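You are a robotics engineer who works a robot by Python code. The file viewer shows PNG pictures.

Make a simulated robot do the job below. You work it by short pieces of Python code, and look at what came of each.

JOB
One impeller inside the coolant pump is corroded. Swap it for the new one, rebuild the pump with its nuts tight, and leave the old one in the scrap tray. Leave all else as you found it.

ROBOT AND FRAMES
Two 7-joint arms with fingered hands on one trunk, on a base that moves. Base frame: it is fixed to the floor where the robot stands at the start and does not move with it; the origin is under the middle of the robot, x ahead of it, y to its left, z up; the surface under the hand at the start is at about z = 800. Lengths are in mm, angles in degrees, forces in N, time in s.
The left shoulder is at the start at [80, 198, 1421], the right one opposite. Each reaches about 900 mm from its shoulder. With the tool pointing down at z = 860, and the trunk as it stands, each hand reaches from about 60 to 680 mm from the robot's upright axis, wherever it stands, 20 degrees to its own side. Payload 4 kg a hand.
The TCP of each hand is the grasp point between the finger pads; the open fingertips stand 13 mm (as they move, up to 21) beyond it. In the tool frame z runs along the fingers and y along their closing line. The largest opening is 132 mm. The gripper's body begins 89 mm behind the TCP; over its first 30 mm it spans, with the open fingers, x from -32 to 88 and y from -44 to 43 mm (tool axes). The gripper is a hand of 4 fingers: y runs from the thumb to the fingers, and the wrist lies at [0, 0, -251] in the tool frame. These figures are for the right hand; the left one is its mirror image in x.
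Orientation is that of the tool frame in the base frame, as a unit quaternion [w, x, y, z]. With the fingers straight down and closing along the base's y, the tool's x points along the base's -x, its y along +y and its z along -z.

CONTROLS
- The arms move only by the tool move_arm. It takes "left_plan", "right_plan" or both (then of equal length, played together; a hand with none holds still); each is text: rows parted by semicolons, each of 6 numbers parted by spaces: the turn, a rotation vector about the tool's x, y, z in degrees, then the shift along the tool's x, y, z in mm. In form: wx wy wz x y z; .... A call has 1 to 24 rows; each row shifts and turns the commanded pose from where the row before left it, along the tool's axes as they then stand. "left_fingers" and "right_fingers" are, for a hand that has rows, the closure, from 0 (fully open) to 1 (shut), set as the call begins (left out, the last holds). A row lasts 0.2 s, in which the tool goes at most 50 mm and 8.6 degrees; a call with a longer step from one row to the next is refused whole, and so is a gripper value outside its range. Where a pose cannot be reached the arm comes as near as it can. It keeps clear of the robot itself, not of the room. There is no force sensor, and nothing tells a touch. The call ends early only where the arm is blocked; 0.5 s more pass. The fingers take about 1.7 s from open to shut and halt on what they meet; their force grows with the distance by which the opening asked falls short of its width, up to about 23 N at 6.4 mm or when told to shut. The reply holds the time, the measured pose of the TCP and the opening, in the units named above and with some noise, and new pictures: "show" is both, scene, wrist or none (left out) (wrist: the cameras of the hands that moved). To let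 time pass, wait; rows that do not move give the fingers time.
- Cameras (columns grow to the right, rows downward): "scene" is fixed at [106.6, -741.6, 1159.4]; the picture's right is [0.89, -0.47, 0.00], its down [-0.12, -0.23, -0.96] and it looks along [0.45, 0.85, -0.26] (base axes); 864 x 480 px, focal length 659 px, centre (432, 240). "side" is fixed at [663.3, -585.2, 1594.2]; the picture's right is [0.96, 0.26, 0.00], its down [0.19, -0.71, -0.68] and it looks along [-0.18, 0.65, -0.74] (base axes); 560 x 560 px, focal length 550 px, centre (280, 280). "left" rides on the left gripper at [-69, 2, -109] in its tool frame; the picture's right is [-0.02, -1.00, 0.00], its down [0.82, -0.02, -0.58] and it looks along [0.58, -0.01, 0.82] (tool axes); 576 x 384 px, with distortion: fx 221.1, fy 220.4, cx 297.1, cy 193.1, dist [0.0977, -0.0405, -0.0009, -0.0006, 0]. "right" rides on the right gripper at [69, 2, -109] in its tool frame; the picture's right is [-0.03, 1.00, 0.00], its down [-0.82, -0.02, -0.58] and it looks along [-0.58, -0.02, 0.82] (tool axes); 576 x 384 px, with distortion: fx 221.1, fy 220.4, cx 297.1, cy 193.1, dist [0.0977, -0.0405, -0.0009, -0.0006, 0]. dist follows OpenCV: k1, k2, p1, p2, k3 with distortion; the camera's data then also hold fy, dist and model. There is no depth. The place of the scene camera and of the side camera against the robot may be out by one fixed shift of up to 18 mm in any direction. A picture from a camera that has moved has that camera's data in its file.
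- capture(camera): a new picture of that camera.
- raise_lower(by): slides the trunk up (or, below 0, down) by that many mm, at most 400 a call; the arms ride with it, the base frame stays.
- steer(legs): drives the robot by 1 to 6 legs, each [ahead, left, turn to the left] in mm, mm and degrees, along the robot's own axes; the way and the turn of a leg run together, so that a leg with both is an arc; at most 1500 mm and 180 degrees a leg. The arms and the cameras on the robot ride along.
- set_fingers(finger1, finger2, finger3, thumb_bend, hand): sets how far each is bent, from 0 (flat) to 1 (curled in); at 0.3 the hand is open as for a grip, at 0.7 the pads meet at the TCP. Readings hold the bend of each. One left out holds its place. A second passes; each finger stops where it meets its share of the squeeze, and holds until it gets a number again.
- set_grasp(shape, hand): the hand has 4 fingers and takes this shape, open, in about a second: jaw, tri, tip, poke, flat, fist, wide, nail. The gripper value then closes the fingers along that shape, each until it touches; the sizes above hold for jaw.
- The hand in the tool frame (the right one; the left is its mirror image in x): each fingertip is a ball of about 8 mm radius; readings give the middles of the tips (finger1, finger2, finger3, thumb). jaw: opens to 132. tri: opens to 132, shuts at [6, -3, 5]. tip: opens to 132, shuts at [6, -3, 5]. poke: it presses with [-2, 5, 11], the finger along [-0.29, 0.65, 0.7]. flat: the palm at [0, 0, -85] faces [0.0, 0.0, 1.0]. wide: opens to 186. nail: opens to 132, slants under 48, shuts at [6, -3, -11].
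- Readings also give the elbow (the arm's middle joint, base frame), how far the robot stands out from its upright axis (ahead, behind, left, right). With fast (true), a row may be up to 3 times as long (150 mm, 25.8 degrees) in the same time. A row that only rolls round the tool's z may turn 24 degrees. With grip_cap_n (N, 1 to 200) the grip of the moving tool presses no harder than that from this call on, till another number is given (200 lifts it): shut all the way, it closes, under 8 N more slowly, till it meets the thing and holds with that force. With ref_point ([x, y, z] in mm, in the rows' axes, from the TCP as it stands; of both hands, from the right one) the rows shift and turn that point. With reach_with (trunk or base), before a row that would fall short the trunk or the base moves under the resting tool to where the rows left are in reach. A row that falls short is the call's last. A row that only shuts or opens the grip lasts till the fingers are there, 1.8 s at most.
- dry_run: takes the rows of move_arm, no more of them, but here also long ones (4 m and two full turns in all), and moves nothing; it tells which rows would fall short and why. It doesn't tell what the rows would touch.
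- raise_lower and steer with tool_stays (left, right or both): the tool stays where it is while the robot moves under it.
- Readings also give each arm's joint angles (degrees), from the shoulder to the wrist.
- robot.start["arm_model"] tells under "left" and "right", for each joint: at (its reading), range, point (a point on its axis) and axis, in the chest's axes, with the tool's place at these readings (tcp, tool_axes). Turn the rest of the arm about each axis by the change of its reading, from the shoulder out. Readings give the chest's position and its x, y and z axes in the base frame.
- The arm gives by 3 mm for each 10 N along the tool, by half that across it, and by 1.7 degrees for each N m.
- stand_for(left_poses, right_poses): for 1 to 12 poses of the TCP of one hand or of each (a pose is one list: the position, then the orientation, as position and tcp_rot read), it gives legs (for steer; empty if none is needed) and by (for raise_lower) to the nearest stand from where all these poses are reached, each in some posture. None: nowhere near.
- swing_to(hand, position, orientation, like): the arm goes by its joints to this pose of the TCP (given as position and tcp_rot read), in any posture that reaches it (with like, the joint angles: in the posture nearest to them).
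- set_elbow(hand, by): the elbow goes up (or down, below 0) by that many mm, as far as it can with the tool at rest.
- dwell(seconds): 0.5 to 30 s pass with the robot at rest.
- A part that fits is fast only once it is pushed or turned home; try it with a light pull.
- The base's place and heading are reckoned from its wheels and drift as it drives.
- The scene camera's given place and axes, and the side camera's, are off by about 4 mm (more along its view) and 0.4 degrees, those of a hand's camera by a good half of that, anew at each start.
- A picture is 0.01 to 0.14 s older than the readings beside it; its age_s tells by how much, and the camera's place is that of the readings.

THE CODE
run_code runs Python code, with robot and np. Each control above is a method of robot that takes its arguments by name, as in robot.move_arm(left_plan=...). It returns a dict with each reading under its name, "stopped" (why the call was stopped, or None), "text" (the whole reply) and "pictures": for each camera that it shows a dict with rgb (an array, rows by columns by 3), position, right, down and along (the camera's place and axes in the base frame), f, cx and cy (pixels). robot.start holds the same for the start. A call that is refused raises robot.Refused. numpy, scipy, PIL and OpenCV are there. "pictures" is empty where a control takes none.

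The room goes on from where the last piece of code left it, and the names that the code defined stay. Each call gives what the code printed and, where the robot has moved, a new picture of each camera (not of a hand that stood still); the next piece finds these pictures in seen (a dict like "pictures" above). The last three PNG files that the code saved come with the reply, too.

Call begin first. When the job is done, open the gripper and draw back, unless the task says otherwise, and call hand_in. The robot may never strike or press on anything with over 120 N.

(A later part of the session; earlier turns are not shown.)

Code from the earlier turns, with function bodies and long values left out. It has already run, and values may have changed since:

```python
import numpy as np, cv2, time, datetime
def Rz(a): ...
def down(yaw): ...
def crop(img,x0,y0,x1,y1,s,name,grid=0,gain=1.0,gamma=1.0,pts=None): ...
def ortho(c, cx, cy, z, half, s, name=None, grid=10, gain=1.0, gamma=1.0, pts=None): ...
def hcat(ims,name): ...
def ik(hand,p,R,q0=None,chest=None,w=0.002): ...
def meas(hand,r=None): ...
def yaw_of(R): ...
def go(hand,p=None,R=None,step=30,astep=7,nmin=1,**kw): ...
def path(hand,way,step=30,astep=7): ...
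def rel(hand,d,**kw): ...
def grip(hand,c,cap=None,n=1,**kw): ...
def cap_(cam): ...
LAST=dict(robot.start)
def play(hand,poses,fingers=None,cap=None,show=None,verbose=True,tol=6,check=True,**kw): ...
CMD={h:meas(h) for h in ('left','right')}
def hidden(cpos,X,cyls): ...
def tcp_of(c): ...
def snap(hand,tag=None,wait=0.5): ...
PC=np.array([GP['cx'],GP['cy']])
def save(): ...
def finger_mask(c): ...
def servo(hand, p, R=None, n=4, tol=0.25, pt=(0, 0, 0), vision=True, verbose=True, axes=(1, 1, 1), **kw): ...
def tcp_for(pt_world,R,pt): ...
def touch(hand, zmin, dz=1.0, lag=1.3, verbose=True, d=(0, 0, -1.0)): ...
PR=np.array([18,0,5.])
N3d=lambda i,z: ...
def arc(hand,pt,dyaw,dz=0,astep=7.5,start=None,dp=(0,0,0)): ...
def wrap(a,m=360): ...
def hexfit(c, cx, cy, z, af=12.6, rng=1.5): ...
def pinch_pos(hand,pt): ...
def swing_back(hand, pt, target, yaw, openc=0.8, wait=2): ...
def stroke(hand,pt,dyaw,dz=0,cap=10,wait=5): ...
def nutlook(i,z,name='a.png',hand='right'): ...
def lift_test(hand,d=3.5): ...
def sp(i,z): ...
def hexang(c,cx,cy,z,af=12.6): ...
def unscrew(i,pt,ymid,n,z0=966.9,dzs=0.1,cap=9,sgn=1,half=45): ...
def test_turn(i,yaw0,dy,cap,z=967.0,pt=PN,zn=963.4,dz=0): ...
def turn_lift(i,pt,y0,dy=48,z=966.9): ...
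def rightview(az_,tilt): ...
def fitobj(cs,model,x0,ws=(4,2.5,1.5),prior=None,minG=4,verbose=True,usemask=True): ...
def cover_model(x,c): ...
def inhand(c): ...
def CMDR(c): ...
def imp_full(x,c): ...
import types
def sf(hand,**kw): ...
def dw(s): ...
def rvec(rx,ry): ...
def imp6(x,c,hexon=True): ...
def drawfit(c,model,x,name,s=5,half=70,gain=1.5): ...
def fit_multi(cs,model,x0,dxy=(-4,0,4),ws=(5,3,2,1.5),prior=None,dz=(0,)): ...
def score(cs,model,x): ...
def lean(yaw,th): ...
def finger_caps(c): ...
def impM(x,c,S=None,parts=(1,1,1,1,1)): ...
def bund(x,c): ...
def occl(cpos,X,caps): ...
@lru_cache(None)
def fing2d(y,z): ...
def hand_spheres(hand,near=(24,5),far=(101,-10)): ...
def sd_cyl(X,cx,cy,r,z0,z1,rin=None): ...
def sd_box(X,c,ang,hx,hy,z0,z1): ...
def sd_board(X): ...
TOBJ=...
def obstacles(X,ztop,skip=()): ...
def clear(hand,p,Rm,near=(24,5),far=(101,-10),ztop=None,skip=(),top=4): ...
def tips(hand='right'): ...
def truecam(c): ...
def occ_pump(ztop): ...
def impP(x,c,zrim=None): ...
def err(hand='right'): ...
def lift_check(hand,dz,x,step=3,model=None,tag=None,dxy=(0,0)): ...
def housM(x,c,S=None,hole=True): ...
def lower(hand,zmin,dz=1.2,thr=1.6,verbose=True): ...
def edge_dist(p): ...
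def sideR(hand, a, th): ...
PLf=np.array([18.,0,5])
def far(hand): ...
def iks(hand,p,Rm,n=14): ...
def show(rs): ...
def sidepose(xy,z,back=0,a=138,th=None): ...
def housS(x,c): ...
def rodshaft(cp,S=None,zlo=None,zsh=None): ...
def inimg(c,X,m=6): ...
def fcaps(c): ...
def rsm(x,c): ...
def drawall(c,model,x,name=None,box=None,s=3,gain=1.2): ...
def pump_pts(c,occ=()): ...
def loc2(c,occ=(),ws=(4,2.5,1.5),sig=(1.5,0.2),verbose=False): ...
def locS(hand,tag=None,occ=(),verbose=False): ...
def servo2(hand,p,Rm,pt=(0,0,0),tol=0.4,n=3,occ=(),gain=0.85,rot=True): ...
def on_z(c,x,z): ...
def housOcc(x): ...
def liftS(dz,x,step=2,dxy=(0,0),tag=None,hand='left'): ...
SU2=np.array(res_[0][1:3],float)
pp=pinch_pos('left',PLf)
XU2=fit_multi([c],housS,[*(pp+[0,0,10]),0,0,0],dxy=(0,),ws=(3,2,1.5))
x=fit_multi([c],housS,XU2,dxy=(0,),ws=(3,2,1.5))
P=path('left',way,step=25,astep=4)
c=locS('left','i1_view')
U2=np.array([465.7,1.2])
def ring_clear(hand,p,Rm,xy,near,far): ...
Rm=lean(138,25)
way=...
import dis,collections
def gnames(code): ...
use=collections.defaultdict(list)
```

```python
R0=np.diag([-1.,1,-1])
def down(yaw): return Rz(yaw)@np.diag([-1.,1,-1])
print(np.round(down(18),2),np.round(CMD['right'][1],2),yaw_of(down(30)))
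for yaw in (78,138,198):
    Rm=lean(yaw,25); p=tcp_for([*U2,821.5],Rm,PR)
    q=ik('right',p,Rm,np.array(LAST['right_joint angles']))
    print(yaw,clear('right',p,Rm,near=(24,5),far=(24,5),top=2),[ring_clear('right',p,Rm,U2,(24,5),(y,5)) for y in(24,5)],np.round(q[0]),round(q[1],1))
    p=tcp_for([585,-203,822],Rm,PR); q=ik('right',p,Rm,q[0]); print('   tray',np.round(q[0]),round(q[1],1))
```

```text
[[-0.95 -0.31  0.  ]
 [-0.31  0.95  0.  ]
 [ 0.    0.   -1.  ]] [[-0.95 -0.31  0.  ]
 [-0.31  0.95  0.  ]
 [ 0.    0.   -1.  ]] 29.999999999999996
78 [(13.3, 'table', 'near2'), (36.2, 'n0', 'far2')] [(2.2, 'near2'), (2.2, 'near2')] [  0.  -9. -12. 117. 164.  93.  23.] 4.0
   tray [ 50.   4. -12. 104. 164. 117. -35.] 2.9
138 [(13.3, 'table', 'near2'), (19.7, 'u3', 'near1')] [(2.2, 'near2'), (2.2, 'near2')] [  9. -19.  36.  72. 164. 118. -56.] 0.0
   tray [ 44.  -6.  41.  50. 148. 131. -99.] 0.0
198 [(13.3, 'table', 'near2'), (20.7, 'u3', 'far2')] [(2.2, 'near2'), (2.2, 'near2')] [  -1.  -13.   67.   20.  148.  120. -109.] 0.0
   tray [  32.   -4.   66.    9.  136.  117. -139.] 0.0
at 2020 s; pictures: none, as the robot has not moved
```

```python
Rm=lean(198,25)
way=[(np.array([620,-40,1000.]),down(90)),(np.array([580,-40,960.]),down(160)),(tcp_for([510,-15,920],lean(198,20),PR),lean(198,20)),(tcp_for([*U2,875],Rm,PR),Rm)]
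P=path('right',way,step=25,astep=7)
print(min([clear('right',p,R_,near=(40,5),far=(40,5),top=1)[0] for p,R_ in P]))
play('right',P,tol=12,fingers=0.7,cap=14)
c=snap('right','old_a')
def impQ(x,c):
    X,T,v=impM(x,c,parts=(1,1,1,1,1)); cp=c['position']; t=(824.2-X[:,2])/(cp[2]-X[:,2]); q=X+(cp-X)*t[:,None]
    return X,T,v&((X[:,2]>824.2)|(np.hypot(q[:,0]-U2[0],q[:,1]-U2[1])<41))
xo=fit_multi([c],impQ,[*U2,828,18,0,0],dxy=(-2,2),ws=(4,3,2,1.5))
xq=fit_multi([c],housS,[*U2,824.2,0,0,0],dxy=(-2,2),ws=(3,2,1.5))
drawfit(c,impQ,xo,'/tmp/a.png',half=80,s=5,gain=1.8)
```

```text
(51.4, 'u3', 'near2')
right t=2028.0 p [453.9  -2.7 887.8] yaw -162.0 z-ax [-0.403, -0.129, -0.906] err [1.71 0.49 0.66] [0.1  0.05 0.01] open 38.4 q [-1, -20, 78, 24, 141, 132, -116] 
best 2638.7 [465.93   1.56 826.26  15.7    0.25  -0.67]
best 3834.2 [465.81   1.41 822.67   0.    -0.11  -0.08]
at 2029 s; pictures: scene, right, side, a.png
```

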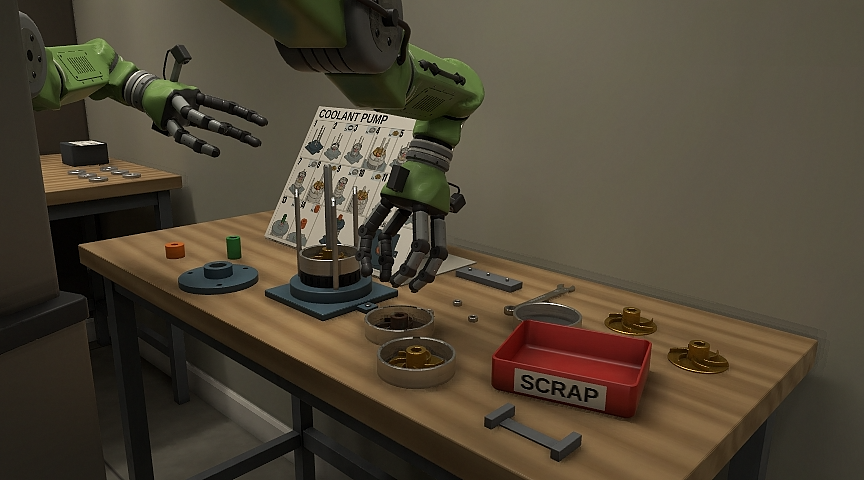

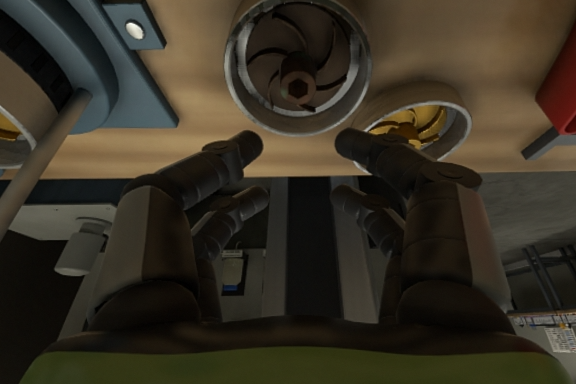

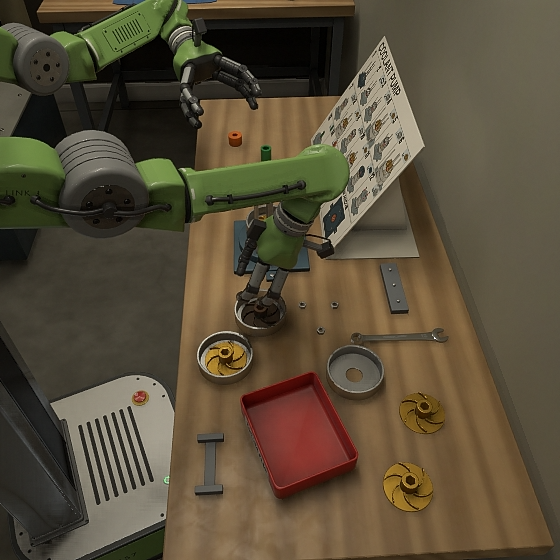

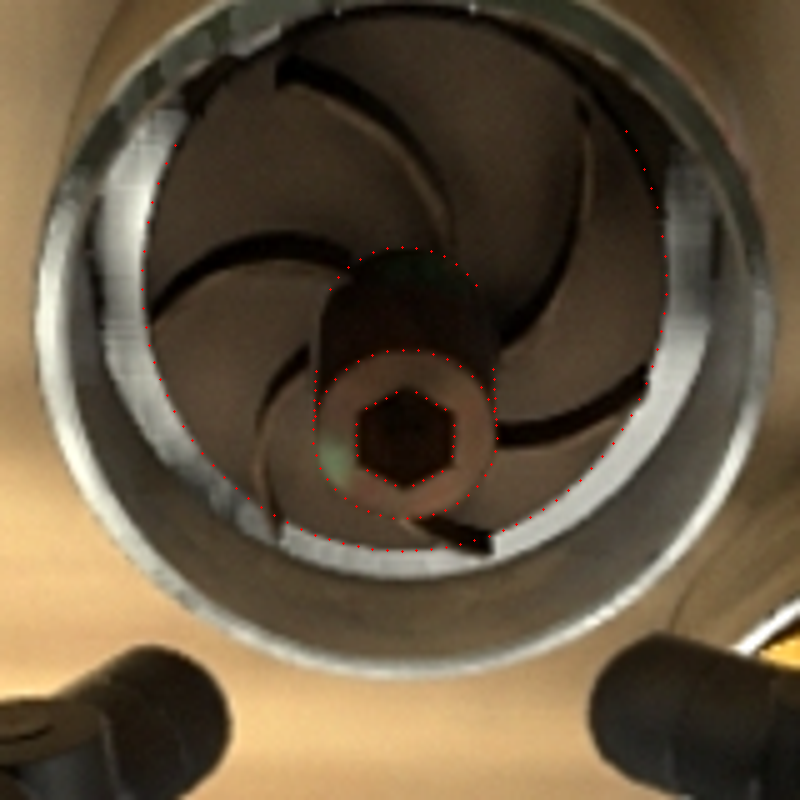

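```python
def servo_obj(hand,model,x,off,pt,tol=0.5,n=3,ws=(3,2,1.5)):
    for k in range(n+1):
        c=snap(hand); x=fitobj([c],model,x,ws=ws,verbose=False); p,R_=tcp_of(c)
        e=x[:3]+off-(p+R_@pt); print('  obj',np.round(x,1),'e',np.round(e,2))
        if np.abs(e).max()<tol or k==n: return x,c
        rel(hand,e*(0.85 if np.abs(e).max()<3 else 1),step=6,verbose=False)
go('right',tcp_for([*xo[:2],838],Rm,PR),Rm,step=10,fingers=0.76)
xo,c=servo_obj('right',impQ,xo,[0,0,5],PR,n=2); tips()
rel('right',[0,0,-10],step=4)
xo,c=servo_obj('right',impQ,xo,[0,0,-6.5],PR,n=2,tol=0.6); tips(); err()
im1=drawfit(c,impQ,xo,None,half=90,s=4,gain=1.8)
grip('right',1.0,cap=14,n=8); tips(); err()
rel('right',[0,0,10],step=3)
c=snap('right'); xo=fit_multi([c],impM,xo+[0,0,9,0,0,0],dxy=(0,),dz=(0,-9),ws=(4,3,2,1.5)); print(pinch_pos('right',PR)); tips()
im2=drawfit(c,impM,xo,None,half=90,s=4,gain=1.8); hcat([im1,im2],'/tmp/a.png')
cs=cap_('scene'); crop(cs['rgb'],340,250,470,360,7,'/tmp/b.png',gain=1.4)
```

```text
right t=2029.8 p [454.   -2.1 851.4] yaw -161.8 z-ax [-0.404, -0.132, -0.905] err [1.58 0.73 1.26] [-0.01  0.14  0.14] open 31.7 q [-1, -15, 69, 23, 146, 124, -112] 
  obj [464.7   1.6 826.4  16.6   0.3  -0.9] e [-2.66 -0.73 -8.03]
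  obj [466.2  -0.1 827.5  17.1  -0.   -1.2] e [1.4  0.04 0.32]
  obj [465.4   0.2 826.9  15.5  -0.   -1.1] e [-0.46 -0.14  0.05]
[[17.1, 23.8, 4.5], [-16.9, 24.1, 4.9], [-18.4, -23.1, 4.9], [17.8, -24.2, 5.2]] [0.6, 0.61, 0.61, 0.6]
right t=2033.5 p [454.4  -2.5 833.9] yaw -162.0 z-ax [-0.402, -0.131, -0.906] err [3.45 1.02 1.52] [-0.01  0.03  0.04] open 32.2 q [-1, -13, 65, 23, 148, 121, -110] 
  obj [466.2   1.  826.7  15.7   0.1  -0.7] e [-1.51 -0.72 -1.54]
  obj [466.1   1.  826.2  17.   -0.   -0.6] e [ 0.47  0.29 -0.32]
[[17.1, 23.8, 4.5], [-16.9, 24.1, 4.9], [-18.4, -23.1, 4.9], [17.8, -24.2, 5.2]] [0.6, 0.61, 0.61, 0.6]
   err tool [ 1.7  0.3 -2.1] world [2.4 0.4 1.1]
right t=2037.5 p [451.9  -3.9 831.7] yaw -162.0 z-ax [-0.402, -0.131, -0.906] err [2.24 0.24 0.63] [-0.01  0.03  0.04] open 10.8 q [-1, -14, 65, 23, 148, 121, -110] 
[[18.1, 17.1, 4.3], [-17.7, 3.5, 4.8], [-17.9, -6.0, 4.5], [17.6, -15.0, 5.5]] [0.65, 0.71, 0.71, 0.65]
   err tool [ 1.7  0.5 -1.5] world [2.2 0.2 0.6]
right t=2038.6 p [451.8  -4.1 842.8] yaw -162.0 z-ax [-0.402, -0.131, -0.906] err [2.14 0.04 1.73] [-0.01  0.03  0.04] open 10.8 q [-1, -15, 67, 24, 147, 123, -110] 
best 1973.1 [467.42   0.05 837.62  17.91  -0.06   0.11]
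[465.6    0.29 830.55]
[[18.1, 17.1, 4.3], [-17.7, 3.5, 4.8], [-17.9, -6.0, 4.5], [17.6, -15.0, 5.5]] [0.65, 0.71, 0.71, 0.65]
at 2039 s; pictures: scene, right, side, a.png, b.png
```

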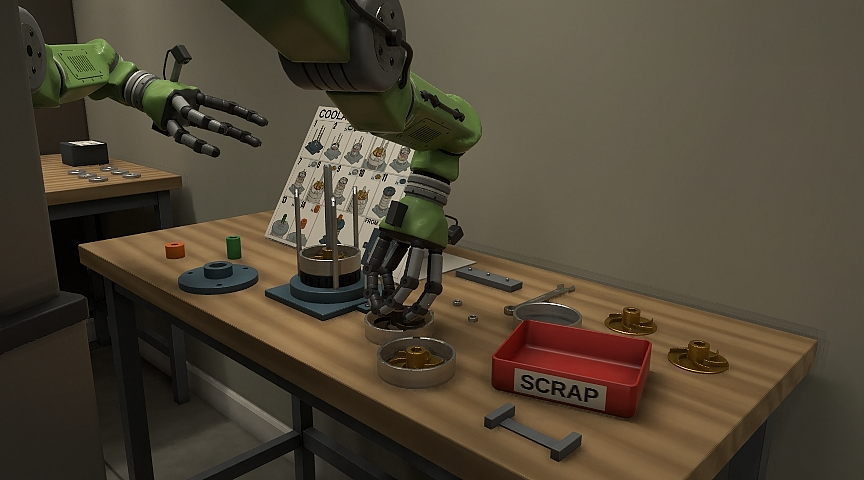

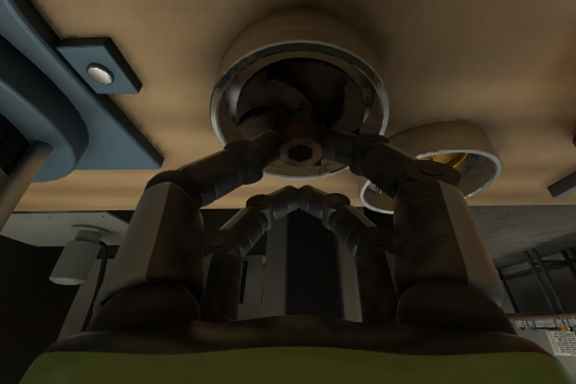

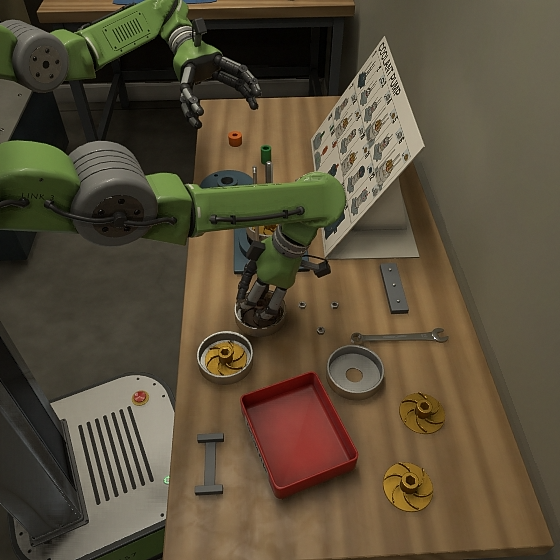

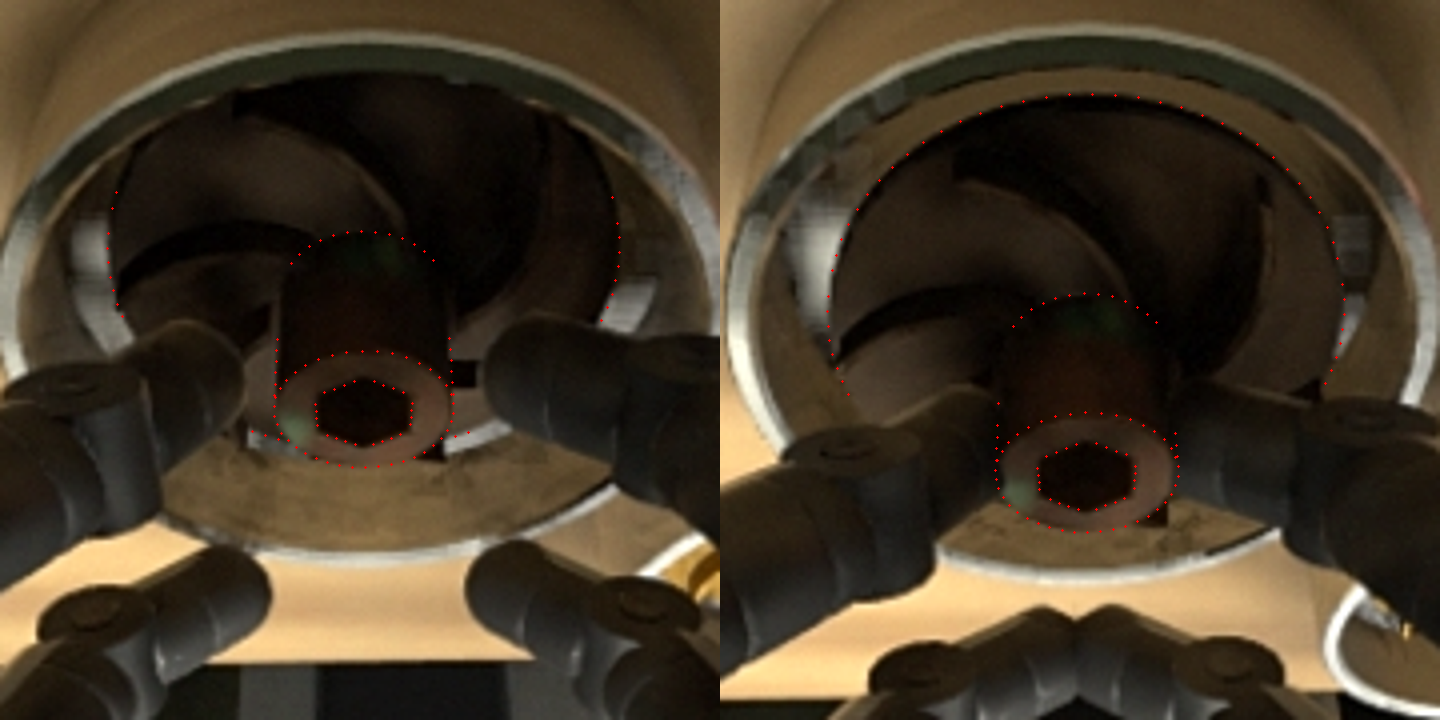

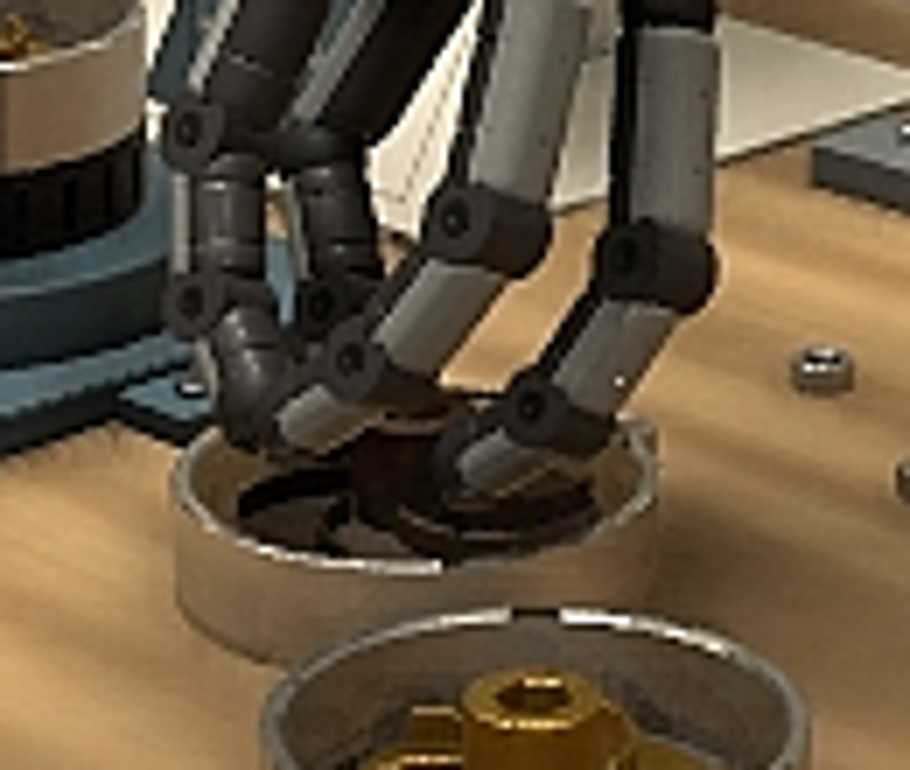

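```python
Rm=lean(198,25); Rt=lean(180,25)
way=[(tcp_for([*U2,905],Rm,PR),Rm),(tcp_for([585,-200,905],Rt,PR),Rt)]
play('right',path('right',way,step=16,astep=5),tol=12)
c=snap('right','old_tray'); pp=pinch_pos('right',PR); xo=fit_multi([c],impM,[*(pp+[1.5,0,7]),0,0,0],dxy=(0,),ws=(4,3,2,1.5)); print(pp)
ortho(c,585,-203,845,130,3,'/tmp/a.png',grid=20,gain=1.8)
cs=cap_('scene'); crop(cs['rgb'],470,220,690,430,4,'/tmp/b.png',gain=1.4)
```

```text
right t=2044.1 p [ 574.3 -199.2  918.5] yaw -179.8 z-ax [-0.42, -0.003, -0.908] err [3.5  0.8  1.36] [-0.06 -0.18  0.25] open 11.4 q [35, -13, 81, 14, 130, 137, -138] 
best 2240.3 [ 590.   -199.82  913.32    1.47    0.16   -0.79]
[ 588.46 -199.05  906.53]
at 2045 s; pictures: scene, right, side, a.png, b.png
```

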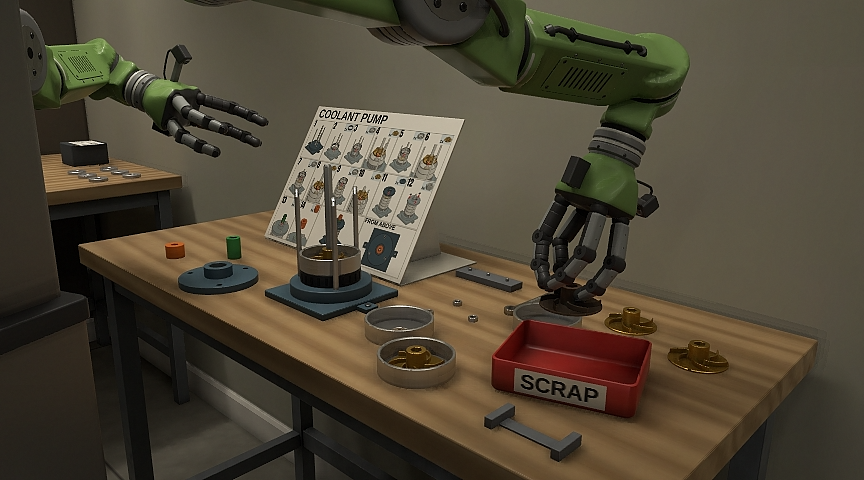

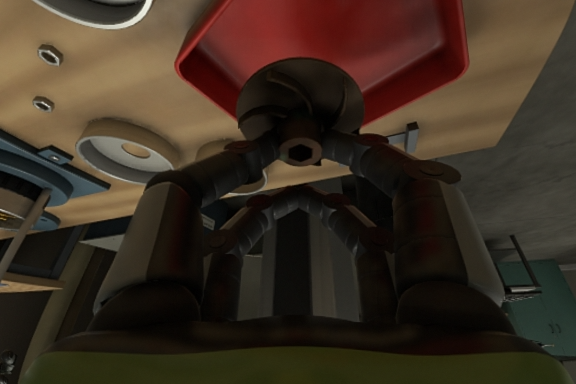

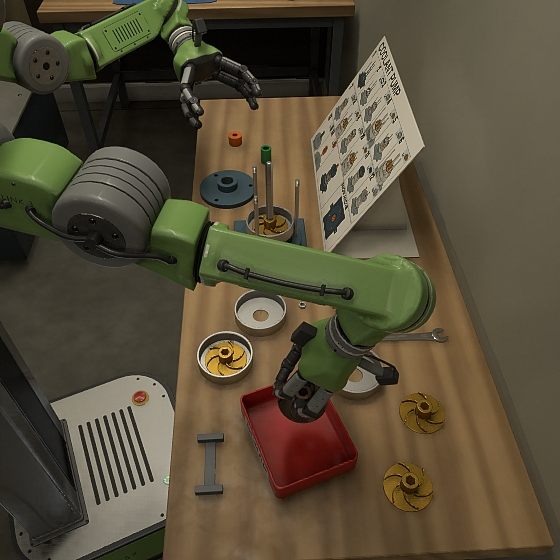

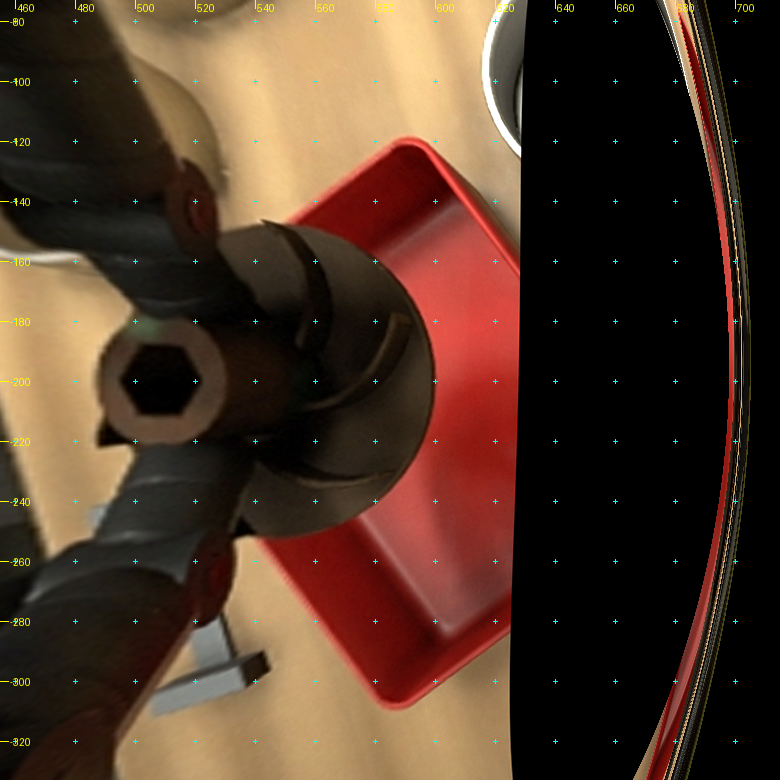

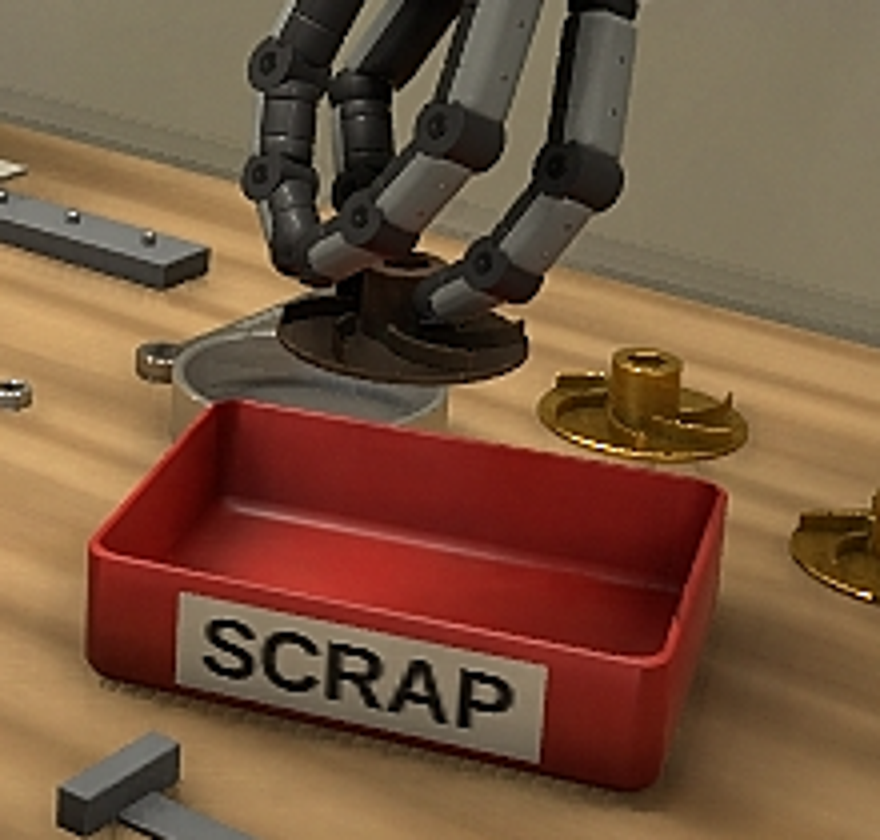

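```python
go('right',tcp_for([586,-213,900],Rt,PR),Rt,step=10)
go('right',tcp_for([586,-213,827],Rt,PR),Rt,step=12)
def lower2(hand,zmin,dz=1.2,thr=2.0,nb=4):
    lags=[]
    while True:
        rel(hand,[0,0,-dz],verbose=False); p,_=meas(hand); lag=p[2]-CMD[hand][0][2]; lags.append(lag)
        print(f'({p[2]:.1f} {lag:.1f})',end=' ')
        if len(lags)>nb+1:
            base=np.mean(lags[:nb])
            if lag-base>thr and lags[-2]-base>thr*0.45: print('touch'); return True
        if CMD[hand][0][2]<zmin: print('zmin'); return False
lower2('right',824)
pp=pinch_pos('right',PR); print(pp)
grip('right',0.72,n=4)
rel('right',[0,0,30],step=8)
c=snap('right','old_done'); x=fit_multi([c],impM,[*(pp+[1.5,0,7]),0,0,0],dxy=(0,),ws=(4,3,2,1.5))
rel('right',[0,0,70])
TOBJ['u2']=(*U2,46.6,824.2)
way=[(np.array([680,-230,950.]),down(120)),(np.array([740,-250,930.]),down(50)),(tcp_for([760.6,-249.8,880],-24,PR),down(-24))]
play('right',path('right',way,step=25,astep=7),tol=12,fingers=0.62)
c=snap('right','new_a'); xn=fit_multi([c],impM,[760.6,-249.8,823,36,0,0],dxy=(-3,3),ws=(4,3,2,1.5))
drawfit(c,impM,xn,'/tmp/a.png',half=70,s=5,gain=1.6)
```

```text
right t=2045.4 p [ 573.5 -211.8  912.5] yaw -179.8 z-ax [-0.42, -0.003, -0.908] err [1.7  1.2  0.36] [-0.06 -0.18  0.25] open 11.4 q [37, -12, 79, 14, 130, 135, -138] 
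right t=2047.2 p [ 573.4 -211.3  838.7] yaw -179.6 z-ax [-0.422, -0.005, -0.907] err [ 1.6   1.7  -0.44] [-0.15 -0.04  0.39] open 9.5 q [37, -5, 61, 18, 138, 123, -130] 
(838.6 0.7) (838.3 1.6) (836.1 0.6) (835.0 0.7) (835.1 2.0) (834.1 2.2) (834.0 3.3) touch
[ 588.24 -212.57  821.91]
right t=2053.1 p [ 572.6 -212.1  831.6] yaw -179.8 z-ax [-0.42, -0.001, -0.908] err [0.8  0.9  0.86] [ 0.05 -0.18  0.22] open 35.0 q [37, -3, 59, 18, 139, 121, -129] 
right t=2054.3 p [ 575.  -211.1  861.3] yaw -179.8 z-ax [-0.418, -0.005, -0.908] err [3.2  1.9  0.56] [-0.17 -0.29  0.27] open 37.6 q [37, -7, 66, 18, 136, 127, -132] 
best 1300.1 [ 591.98 -213.2   832.33   -6.25   10.7    -3.62]
right t=2055.9 p [ 573.5 -214.8  930.4] yaw -179.6 z-ax [-0.416, -0.003, -0.909] err [ 1.7  -1.8  -0.34] [-0.04 -0.4   0.36] open 37.6 q [37, -14, 83, 14, 128, 139, -141] 
right t=2063.1 p [ 779.  -254.8  885.5] yaw -23.9 z-ax [-0.002, 0.0, -1.0] err [1.96 2.32 0.5 ] [0.02 0.11 0.1 ] open 50.0 q [42, 27, 22, 39, 147, 106, 78] 
best 2844.1 [ 757.78 -248.62  820.07   34.9    -3.05   -6.68]
at 2064 s; pictures: scene, right, side, a.png
```

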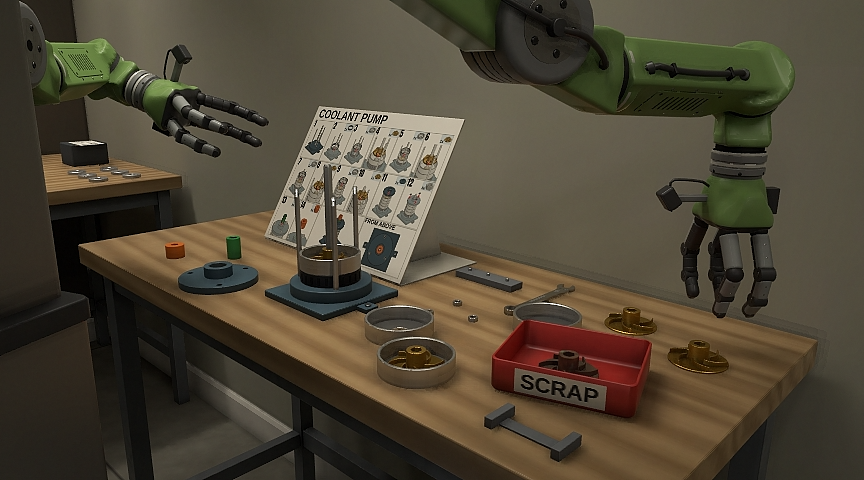

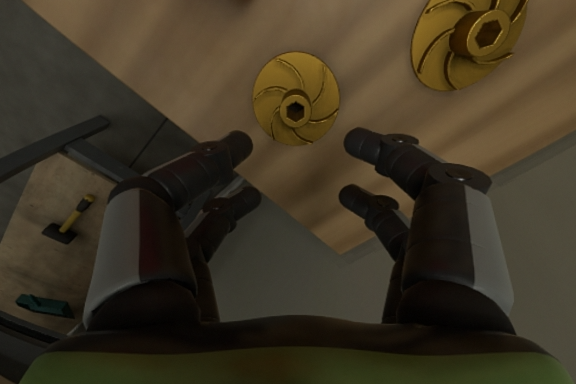

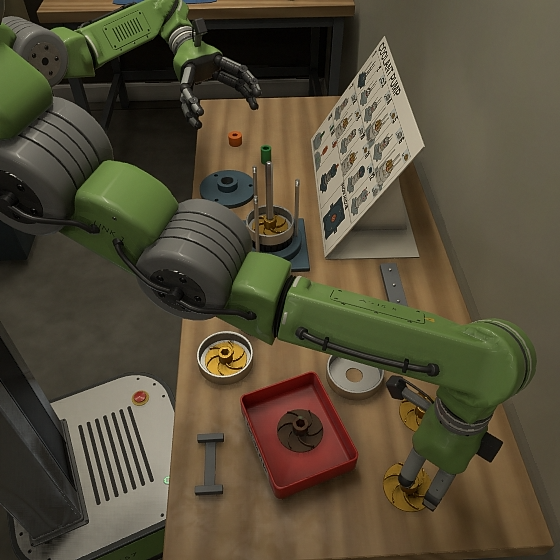

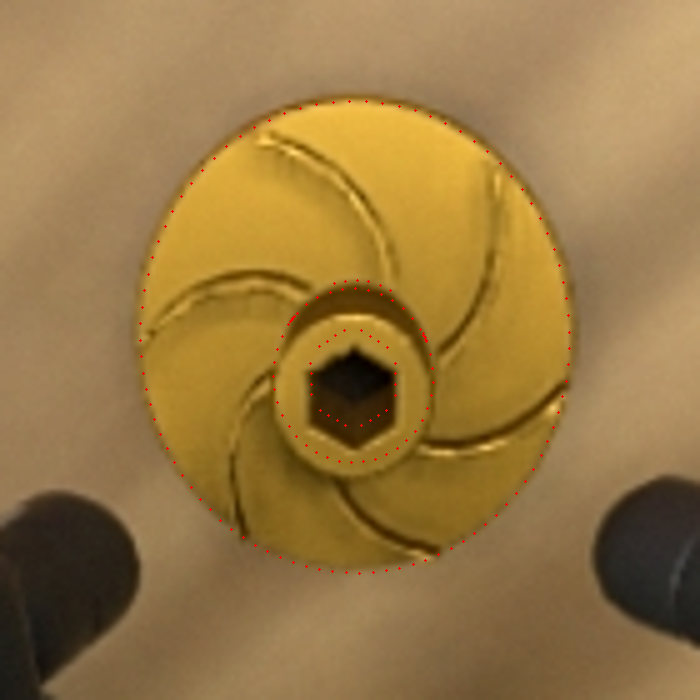

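```python
def level(model): return lambda x,c: model(list(x[:4])+[0,0],c)
impL=level(impM)
xn=fit_multi([c],impL,[760.6,-249.8,823,36],dxy=(-3,0,3),ws=(4,3,2,1.5))
go('right',tcp_for([*xn[:2],850],-24,PR),-24,step=10)
c=snap('right','new_b'); xn=fit_multi([c],impL,xn,dxy=(-1.5,1.5),ws=(3,2,1.5)); drawfit(c,impL,xn,'/tmp/b.png',half=70,s=5,gain=1.6)
AN=xn[3]; yawN=wrap(AN-36,60)-24; print('yaw',yawN)
Rm=lean(-42,25); p=tcp_for([*U2,821],Rm,PR)
print(clear('right',p,Rm,near=(24,5),far=(24,5),skip=('u2',),top=3),np.round(ik('right',p,Rm,np.array([0,-10,30,60,150,110,110.]))[0]))
Rn=lean(yawN,25)
go('right',tcp_for([*xn[:2],838],Rn,PR),Rn,step=10,astep=5,fingers=0.74)
xn,c=servo_obj('right',impL,xn,[0,0,5],PR,n=2)
rel('right',[0,0,-10],step=4)
xn,c=servo_obj('right',impL,xn,[0,0,-6.5],PR,n=3,tol=0.6); tips(); err()
im1=drawfit(c,impL,xn,None,half=90,s=4,gain=1.6)
grip('right',1.0,cap=14,n=8); tips(); err()
rel('right',[0,0,12],step=3)
c=snap('right','new_held'); xn6=fit_multi([c],impM,[*(xn[:3]+[0,0,11]),AN,0,0],dxy=(-1.5,1.5),dz=(0,-11),ws=(4,3,2,1.5)); print(pinch_pos('right',PR)); tips()
im2=drawfit(c,impM,xn6,None,half=90,s=4,gain=1.6); hcat([im1,im2],'/tmp/a.png')
```

```text
best 3221.1 [ 760.43 -249.8   821.62   38.72]
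right t=2064.8 p [ 779.9 -256.   856.2] yaw -23.8 z-ax [0.0, 0.0, -1.0] err [3.02 1.12 1.2 ] [0.   0.   0.23] open 50.0 q [42, 31, 16, 35, 150, 98, 81] 
best 3225.2 [ 760.83 -249.88  821.65   36.05]
yaw -23.946551841326986
[(12.8, 'table', 'near2'), (21.2, 'u3', 'far2'), (38.9, 'rod2', 'cam')] [-23. -18.  32.  73. 117. 116. 156.]
right t=2067.0 p [ 775.7 -253.3  852.2] yaw -23.7 z-ax [0.389, -0.171, -0.905] err [1.89 2.34 2.06] [-0.1  -0.12  0.28] open 34.5 q [37, 5, 22, 62, 146, 78, 97] 
  obj [ 759.8 -249.2  823.4   35.3] e [ -2.61  -1.56 -11.72]
  obj [ 760.5 -249.7  823.9   37.8] e [-0.8   0.58  1.51]
  obj [ 759.5 -250.6  822.8   35.7] e [0.43 0.19 0.4 ]
right t=2070.8 p [ 772.9 -255.2  829.9] yaw -23.8 z-ax [0.387, -0.173, -0.906] err [2.38 1.51 0.19] [-0.16  0.    0.14] open 34.5 q [37, 7, 19, 59, 147, 74, 99] 
  obj [ 760.2 -249.7  823.3   37.1] e [ 0.43 -0.24 -1.17]
  obj [ 759.5 -250.3  823.    37.3] e [ 0.94 -0.21 -0.47]
  obj [ 760.1 -250.   824.1   37.9] e [ 0.05 -0.47 -0.72]
  obj [ 760.1 -250.   824.2   37.2] e [-0.19 -0.13 -0.47]
[[18.3, 25.7, 5.3], [-17.8, 24.7, 5.7], [-17.8, -25.7, 4.6], [17.7, -24.7, 5.5]] [0.6, 0.6, 0.59, 0.6]
   err tool [-1.7  2.4 -2.1] world [1.6 1.9 2.6]
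right t=2076.7 p [ 773.  -255.5  830.2] yaw -23.5 z-ax [0.389, -0.173, -0.905] err [1.27 1.98 2.5 ] [-0.24 -0.1   0.37] open 11.7 q [37, 7, 19, 59, 147, 74, 99] 
[[18.0, 16.8, 5.0], [-18.3, 7.0, 3.9], [-17.7, -4.8, 5.3], [17.6, -16.0, 4.8]] [0.64, 0.71, 0.71, 0.65]
   err tool [-1.4  2.3 -2.1] world [1.3 2.  2.5]
right t=2078.0 p [ 772.9 -254.8  839.8] yaw -23.7 z-ax [0.387, -0.171, -0.906] err [1.17 2.68 0.1 ] [-0.08 -0.02  0.28] open 10.6 q [37, 6, 21, 61, 147, 76, 98] 
best 2053.4 [ 759.49 -248.89  834.05   37.64    1.77    0.67]
[ 759.72 -248.92  827.72]
[[18.0, 16.8, 5.0], [-18.0, 5.8, 4.2], [-17.9, -4.3, 3.9], [17.6, -16.0, 4.8]] [0.65, 0.71, 0.72, 0.65]
at 2078 s; pictures: scene, right, side, b.png, a.png
```

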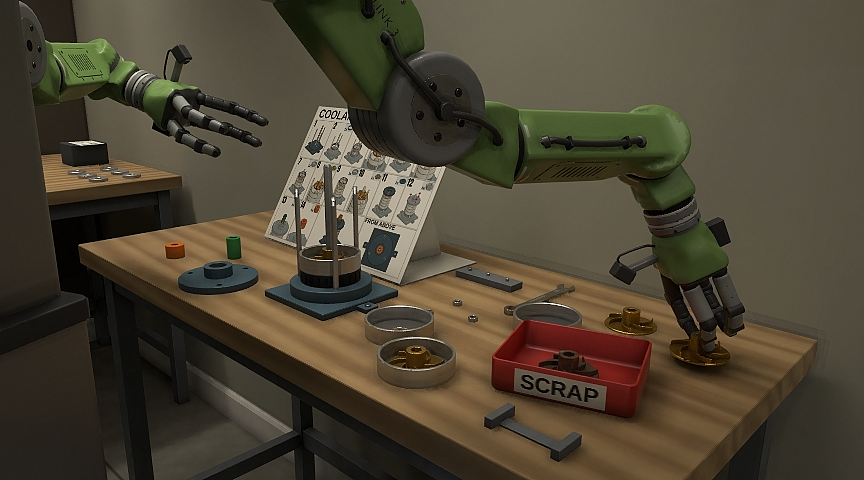

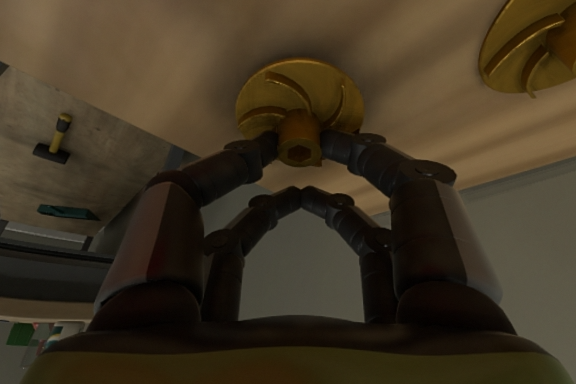

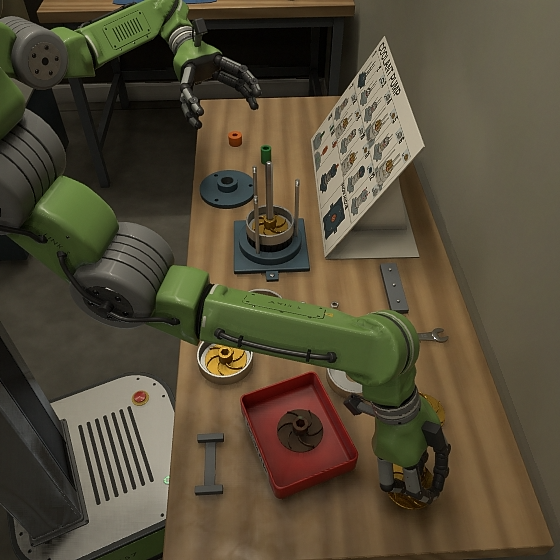

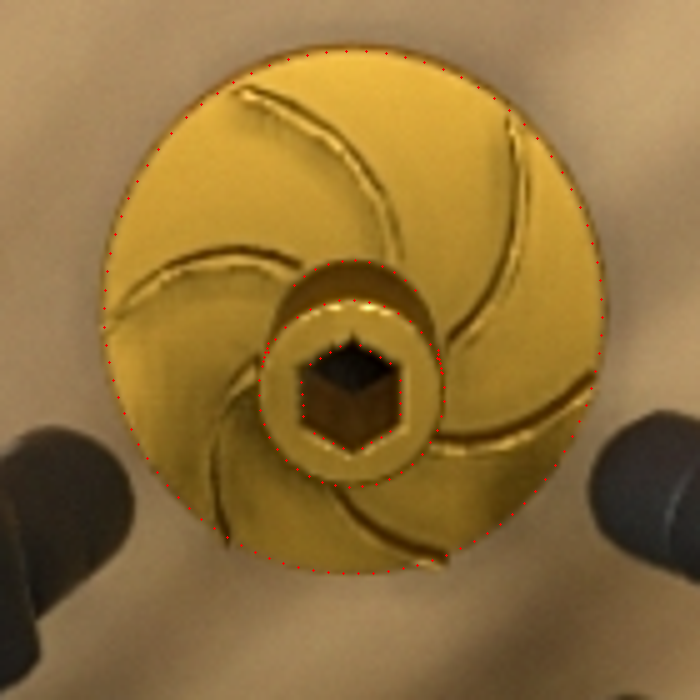

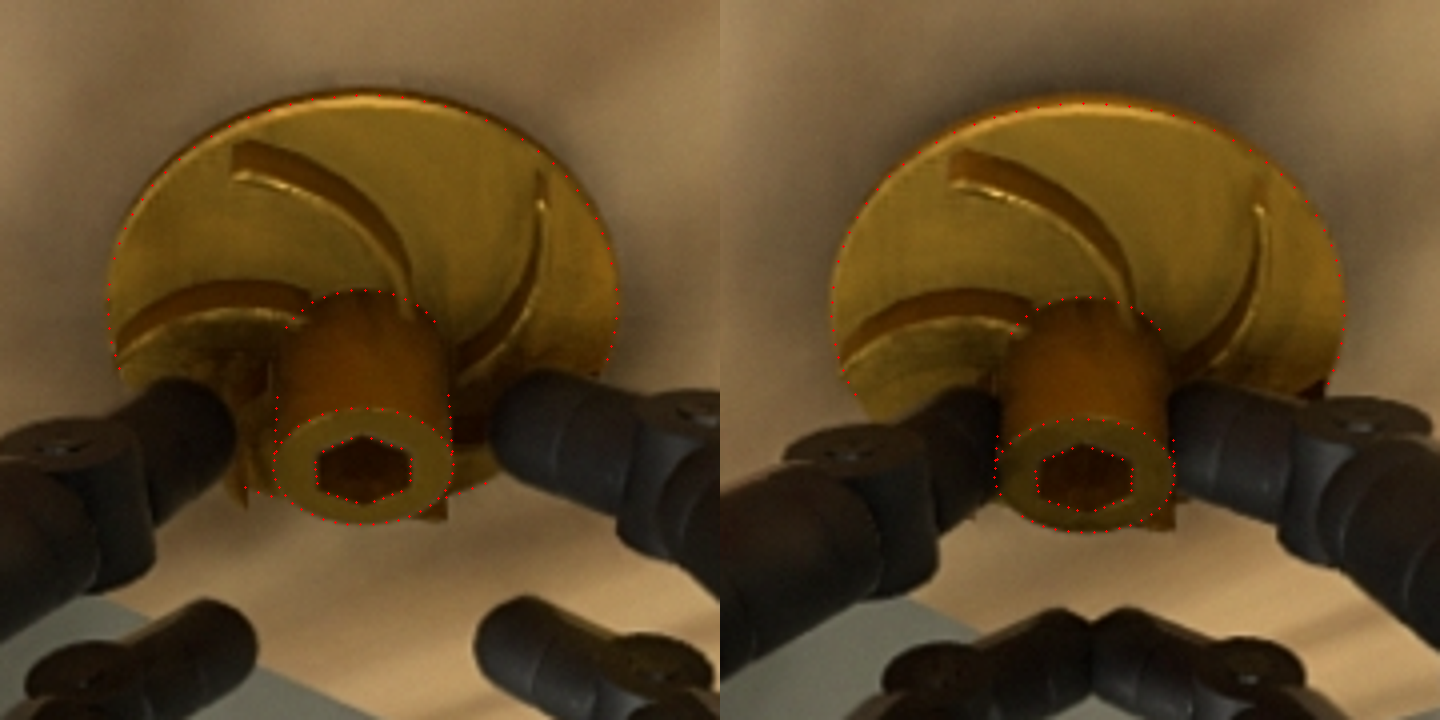

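```python
yN=-42.7; Rm=lean(yN,25)
way=[(tcp_for([760,-250,900],Rn,PR),Rn),(tcp_for([640,-40,900],lean(-35,25),PR),lean(-35,25)),(tcp_for([520,10,895],Rm,PR),Rm),(tcp_for([*U2,862],Rm,PR),Rm)]
P=path('right',way,step=16,astep=5)
print(min([clear('right',p,R_,near=(17,5),far=(6,5),top=1)[0] for p,R_ in P]))
play('right',P,tol=12)
def held_imp(c,x,rel0=(0,0,6.5)):
    p,R_=tcp_of(c); pp=p+R_@PR; x=np.array(x,float); x[:3]=pp+rel0
    x=fit_multi([c],impM,x,dxy=(-1,1),ws=(3,2,1.5)); return x,x[:3]-pp
def housT(x,c):
    X,T,v=housM(list(x[:3])+[0,0,0],c,hole=False)
    return X,T,v&inimg(c,X)&~hidden(c['position'],X,[(xn6[0],xn6[1],38,xn6[2]-24,xn6[2]-14),(xn6[0],xn6[1],14,xn6[2]-24,xn6[2])])
c=snap('right','new_over'); xn6,relN=held_imp(c,[0,0,0,18,1,1]); print(relN)
xq=fit_multi([c],housT,[*U2,823.5],dxy=(-2,2),ws=(4,3,2,1.5))
hcat([drawfit(c,impM,xn6,None,half=110,s=3,gain=1.6),drawall(c,housT,xq,s=3,gain=1.6)],'/tmp/a.png')
```

```text
(10.1, 'new', 'near2')
right t=2087.0 p [476.2  -8.9 875. ] yaw -42.7 z-ax [0.312, -0.285, -0.906] err [ 0.06 -0.47  0.86] [ 0.05 -0.08  0.06] open 10.6 q [-23, -17, 30, 83, 110, 128, 146] 
best 2431.8 [464.63   2.14 870.26  17.53   0.35  -0.47]
[-1.36  1.29  7.4 ]
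best 1663.4 [465.2   -0.21 823.74]
at 2087 s; pictures: scene, right, side, a.png
```

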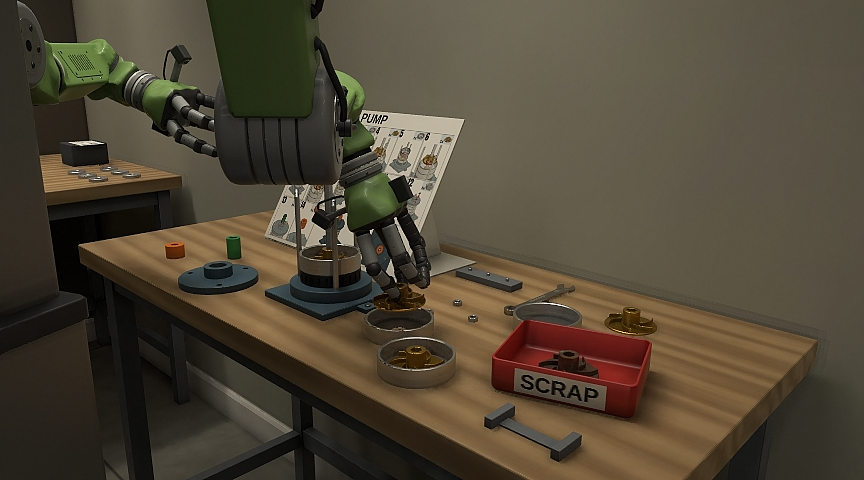

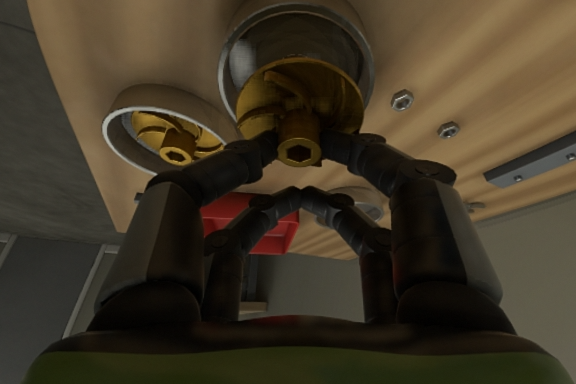

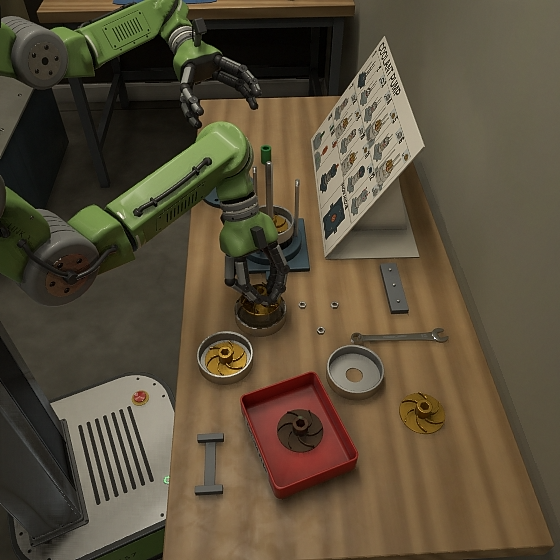

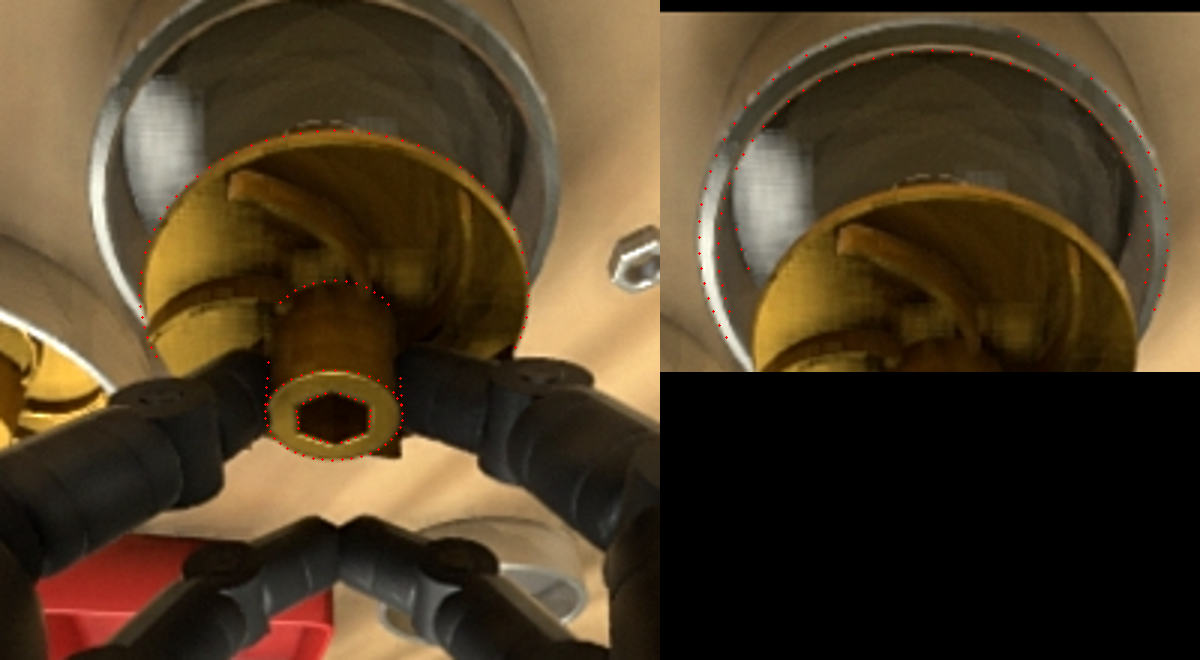

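```python
TOBJ.pop('new',None)
def look_pair():
    global xn6,xq,relN
    c=snap('right'); p,R_=tcp_of(c); pp=p+R_@PR; x=xn6.copy(); x[:3]=pp+relN
    xn6=fitobj([c],impM,x,ws=(3,2,1.5),verbose=False); relN=xn6[:3]-pp
    xq=fitobj([c],housT,xq,ws=(3,2,1.5),verbose=False)
    d=xq-xn6[:3]; print('imp',np.round(xn6,1),'hous',np.round(xq,1),'d',np.round(d,1),'relN',np.round(relN,1)); return c,d
rel('right',[0.5,-2,-25],step=6,verbose=False); c,d=look_pair()
rel('right',[d[0],d[1],d[2]+3.6+7],step=4,verbose=False); c,d=look_pair()
for k in range(2):
    if np.abs(d[:2]).max()<0.6: break
    rel('right',[d[0]*0.8,d[1]*0.8,0],verbose=False); c,d=look_pair()
for k in range(6):
    rel('right',[np.clip(d[0]*0.4,-0.4,0.4),np.clip(d[1]*0.4,-0.4,0.4),-1.6],verbose=False); c,d=look_pair(); err()
    if relN[2]>8.2 or (-d[2]<4.3 and k>3): break
hcat([drawfit(c,impM,xn6,None,half=110,s=3,gain=1.8),drawall(c,housT,xq,s=3,gain=1.8)],'/tmp/a.png')
```

```text
imp [467.6  -0.6 844.2  19.8   0.8  -1.1] hous [465.3   0.2 825.2] d [ -2.2   0.8 -19. ] relN [-0.5  0.6  6.5]
imp [465.7   3.1 836.   19.9   1.3  -0.8] hous [467.7  -1.6 820.3] d [  2.   -4.7 -15.6] relN [-0.3  0.5  6.3]
imp [466.   -1.7 835.7  29.8  -0.4  -0.1] hous [466.    0.4 821.5] d [ -0.    2.1 -14.1] relN [-0.1  1.2  6.4]
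imp [468.2   0.1 835.6  28.1  -0.    0.1] hous [467.3   1.1 821.3] d [ -0.9   1.  -14.3] relN [-0.   1.1  6.4]
imp [467.   -1.8 835.6  17.7   1.5  -0.7] hous [466.6  -0.5 823.2] d [ -0.4   1.3 -12.4] relN [-1.2  1.1  7.1]
   err tool [-3.3  1.2 -0.2] world [ 2.9 -1.2  1.6]
imp [466.2  -2.5 832.3  18.2   1.   -1.1] hous [466.2  -0.7 823.4] d [-0.   1.7 -8.9] relN [-0.1 -0.   5.8]
   err tool [-2.  -0.  -0.3] world [ 1.2 -1.2  1.1]
imp [465.   -0.6 831.4  18.4   1.1  -1.3] hous [464.9   0.5 824.4] d [-0.1  1.  -7. ] relN [-0.3  0.2  6.1]
   err tool [-0.7  0.3 -1.3] world [0.2 0.1 1.5]
imp [466.1  -0.1 829.5  16.6   2.1  -0.9] hous [464.8   1.3 825.1] d [-1.3  1.3 -4.4] relN [-0.3  0.2  5.6]
   err tool [-1.5  1.1 -1.3] world [1.3 0.2 1.8]
imp [465.5   1.1 827.1  17.1   2.7  -1.2] hous [465.    0.7 823.8] d [-0.5 -0.4 -3.3] relN [-0.7  0.6  6.1]
   err tool [-0.8  1.4 -0. ] world [1.5 0.5 0.4]
at 2100 s; pictures: scene, right, side, a.png
```

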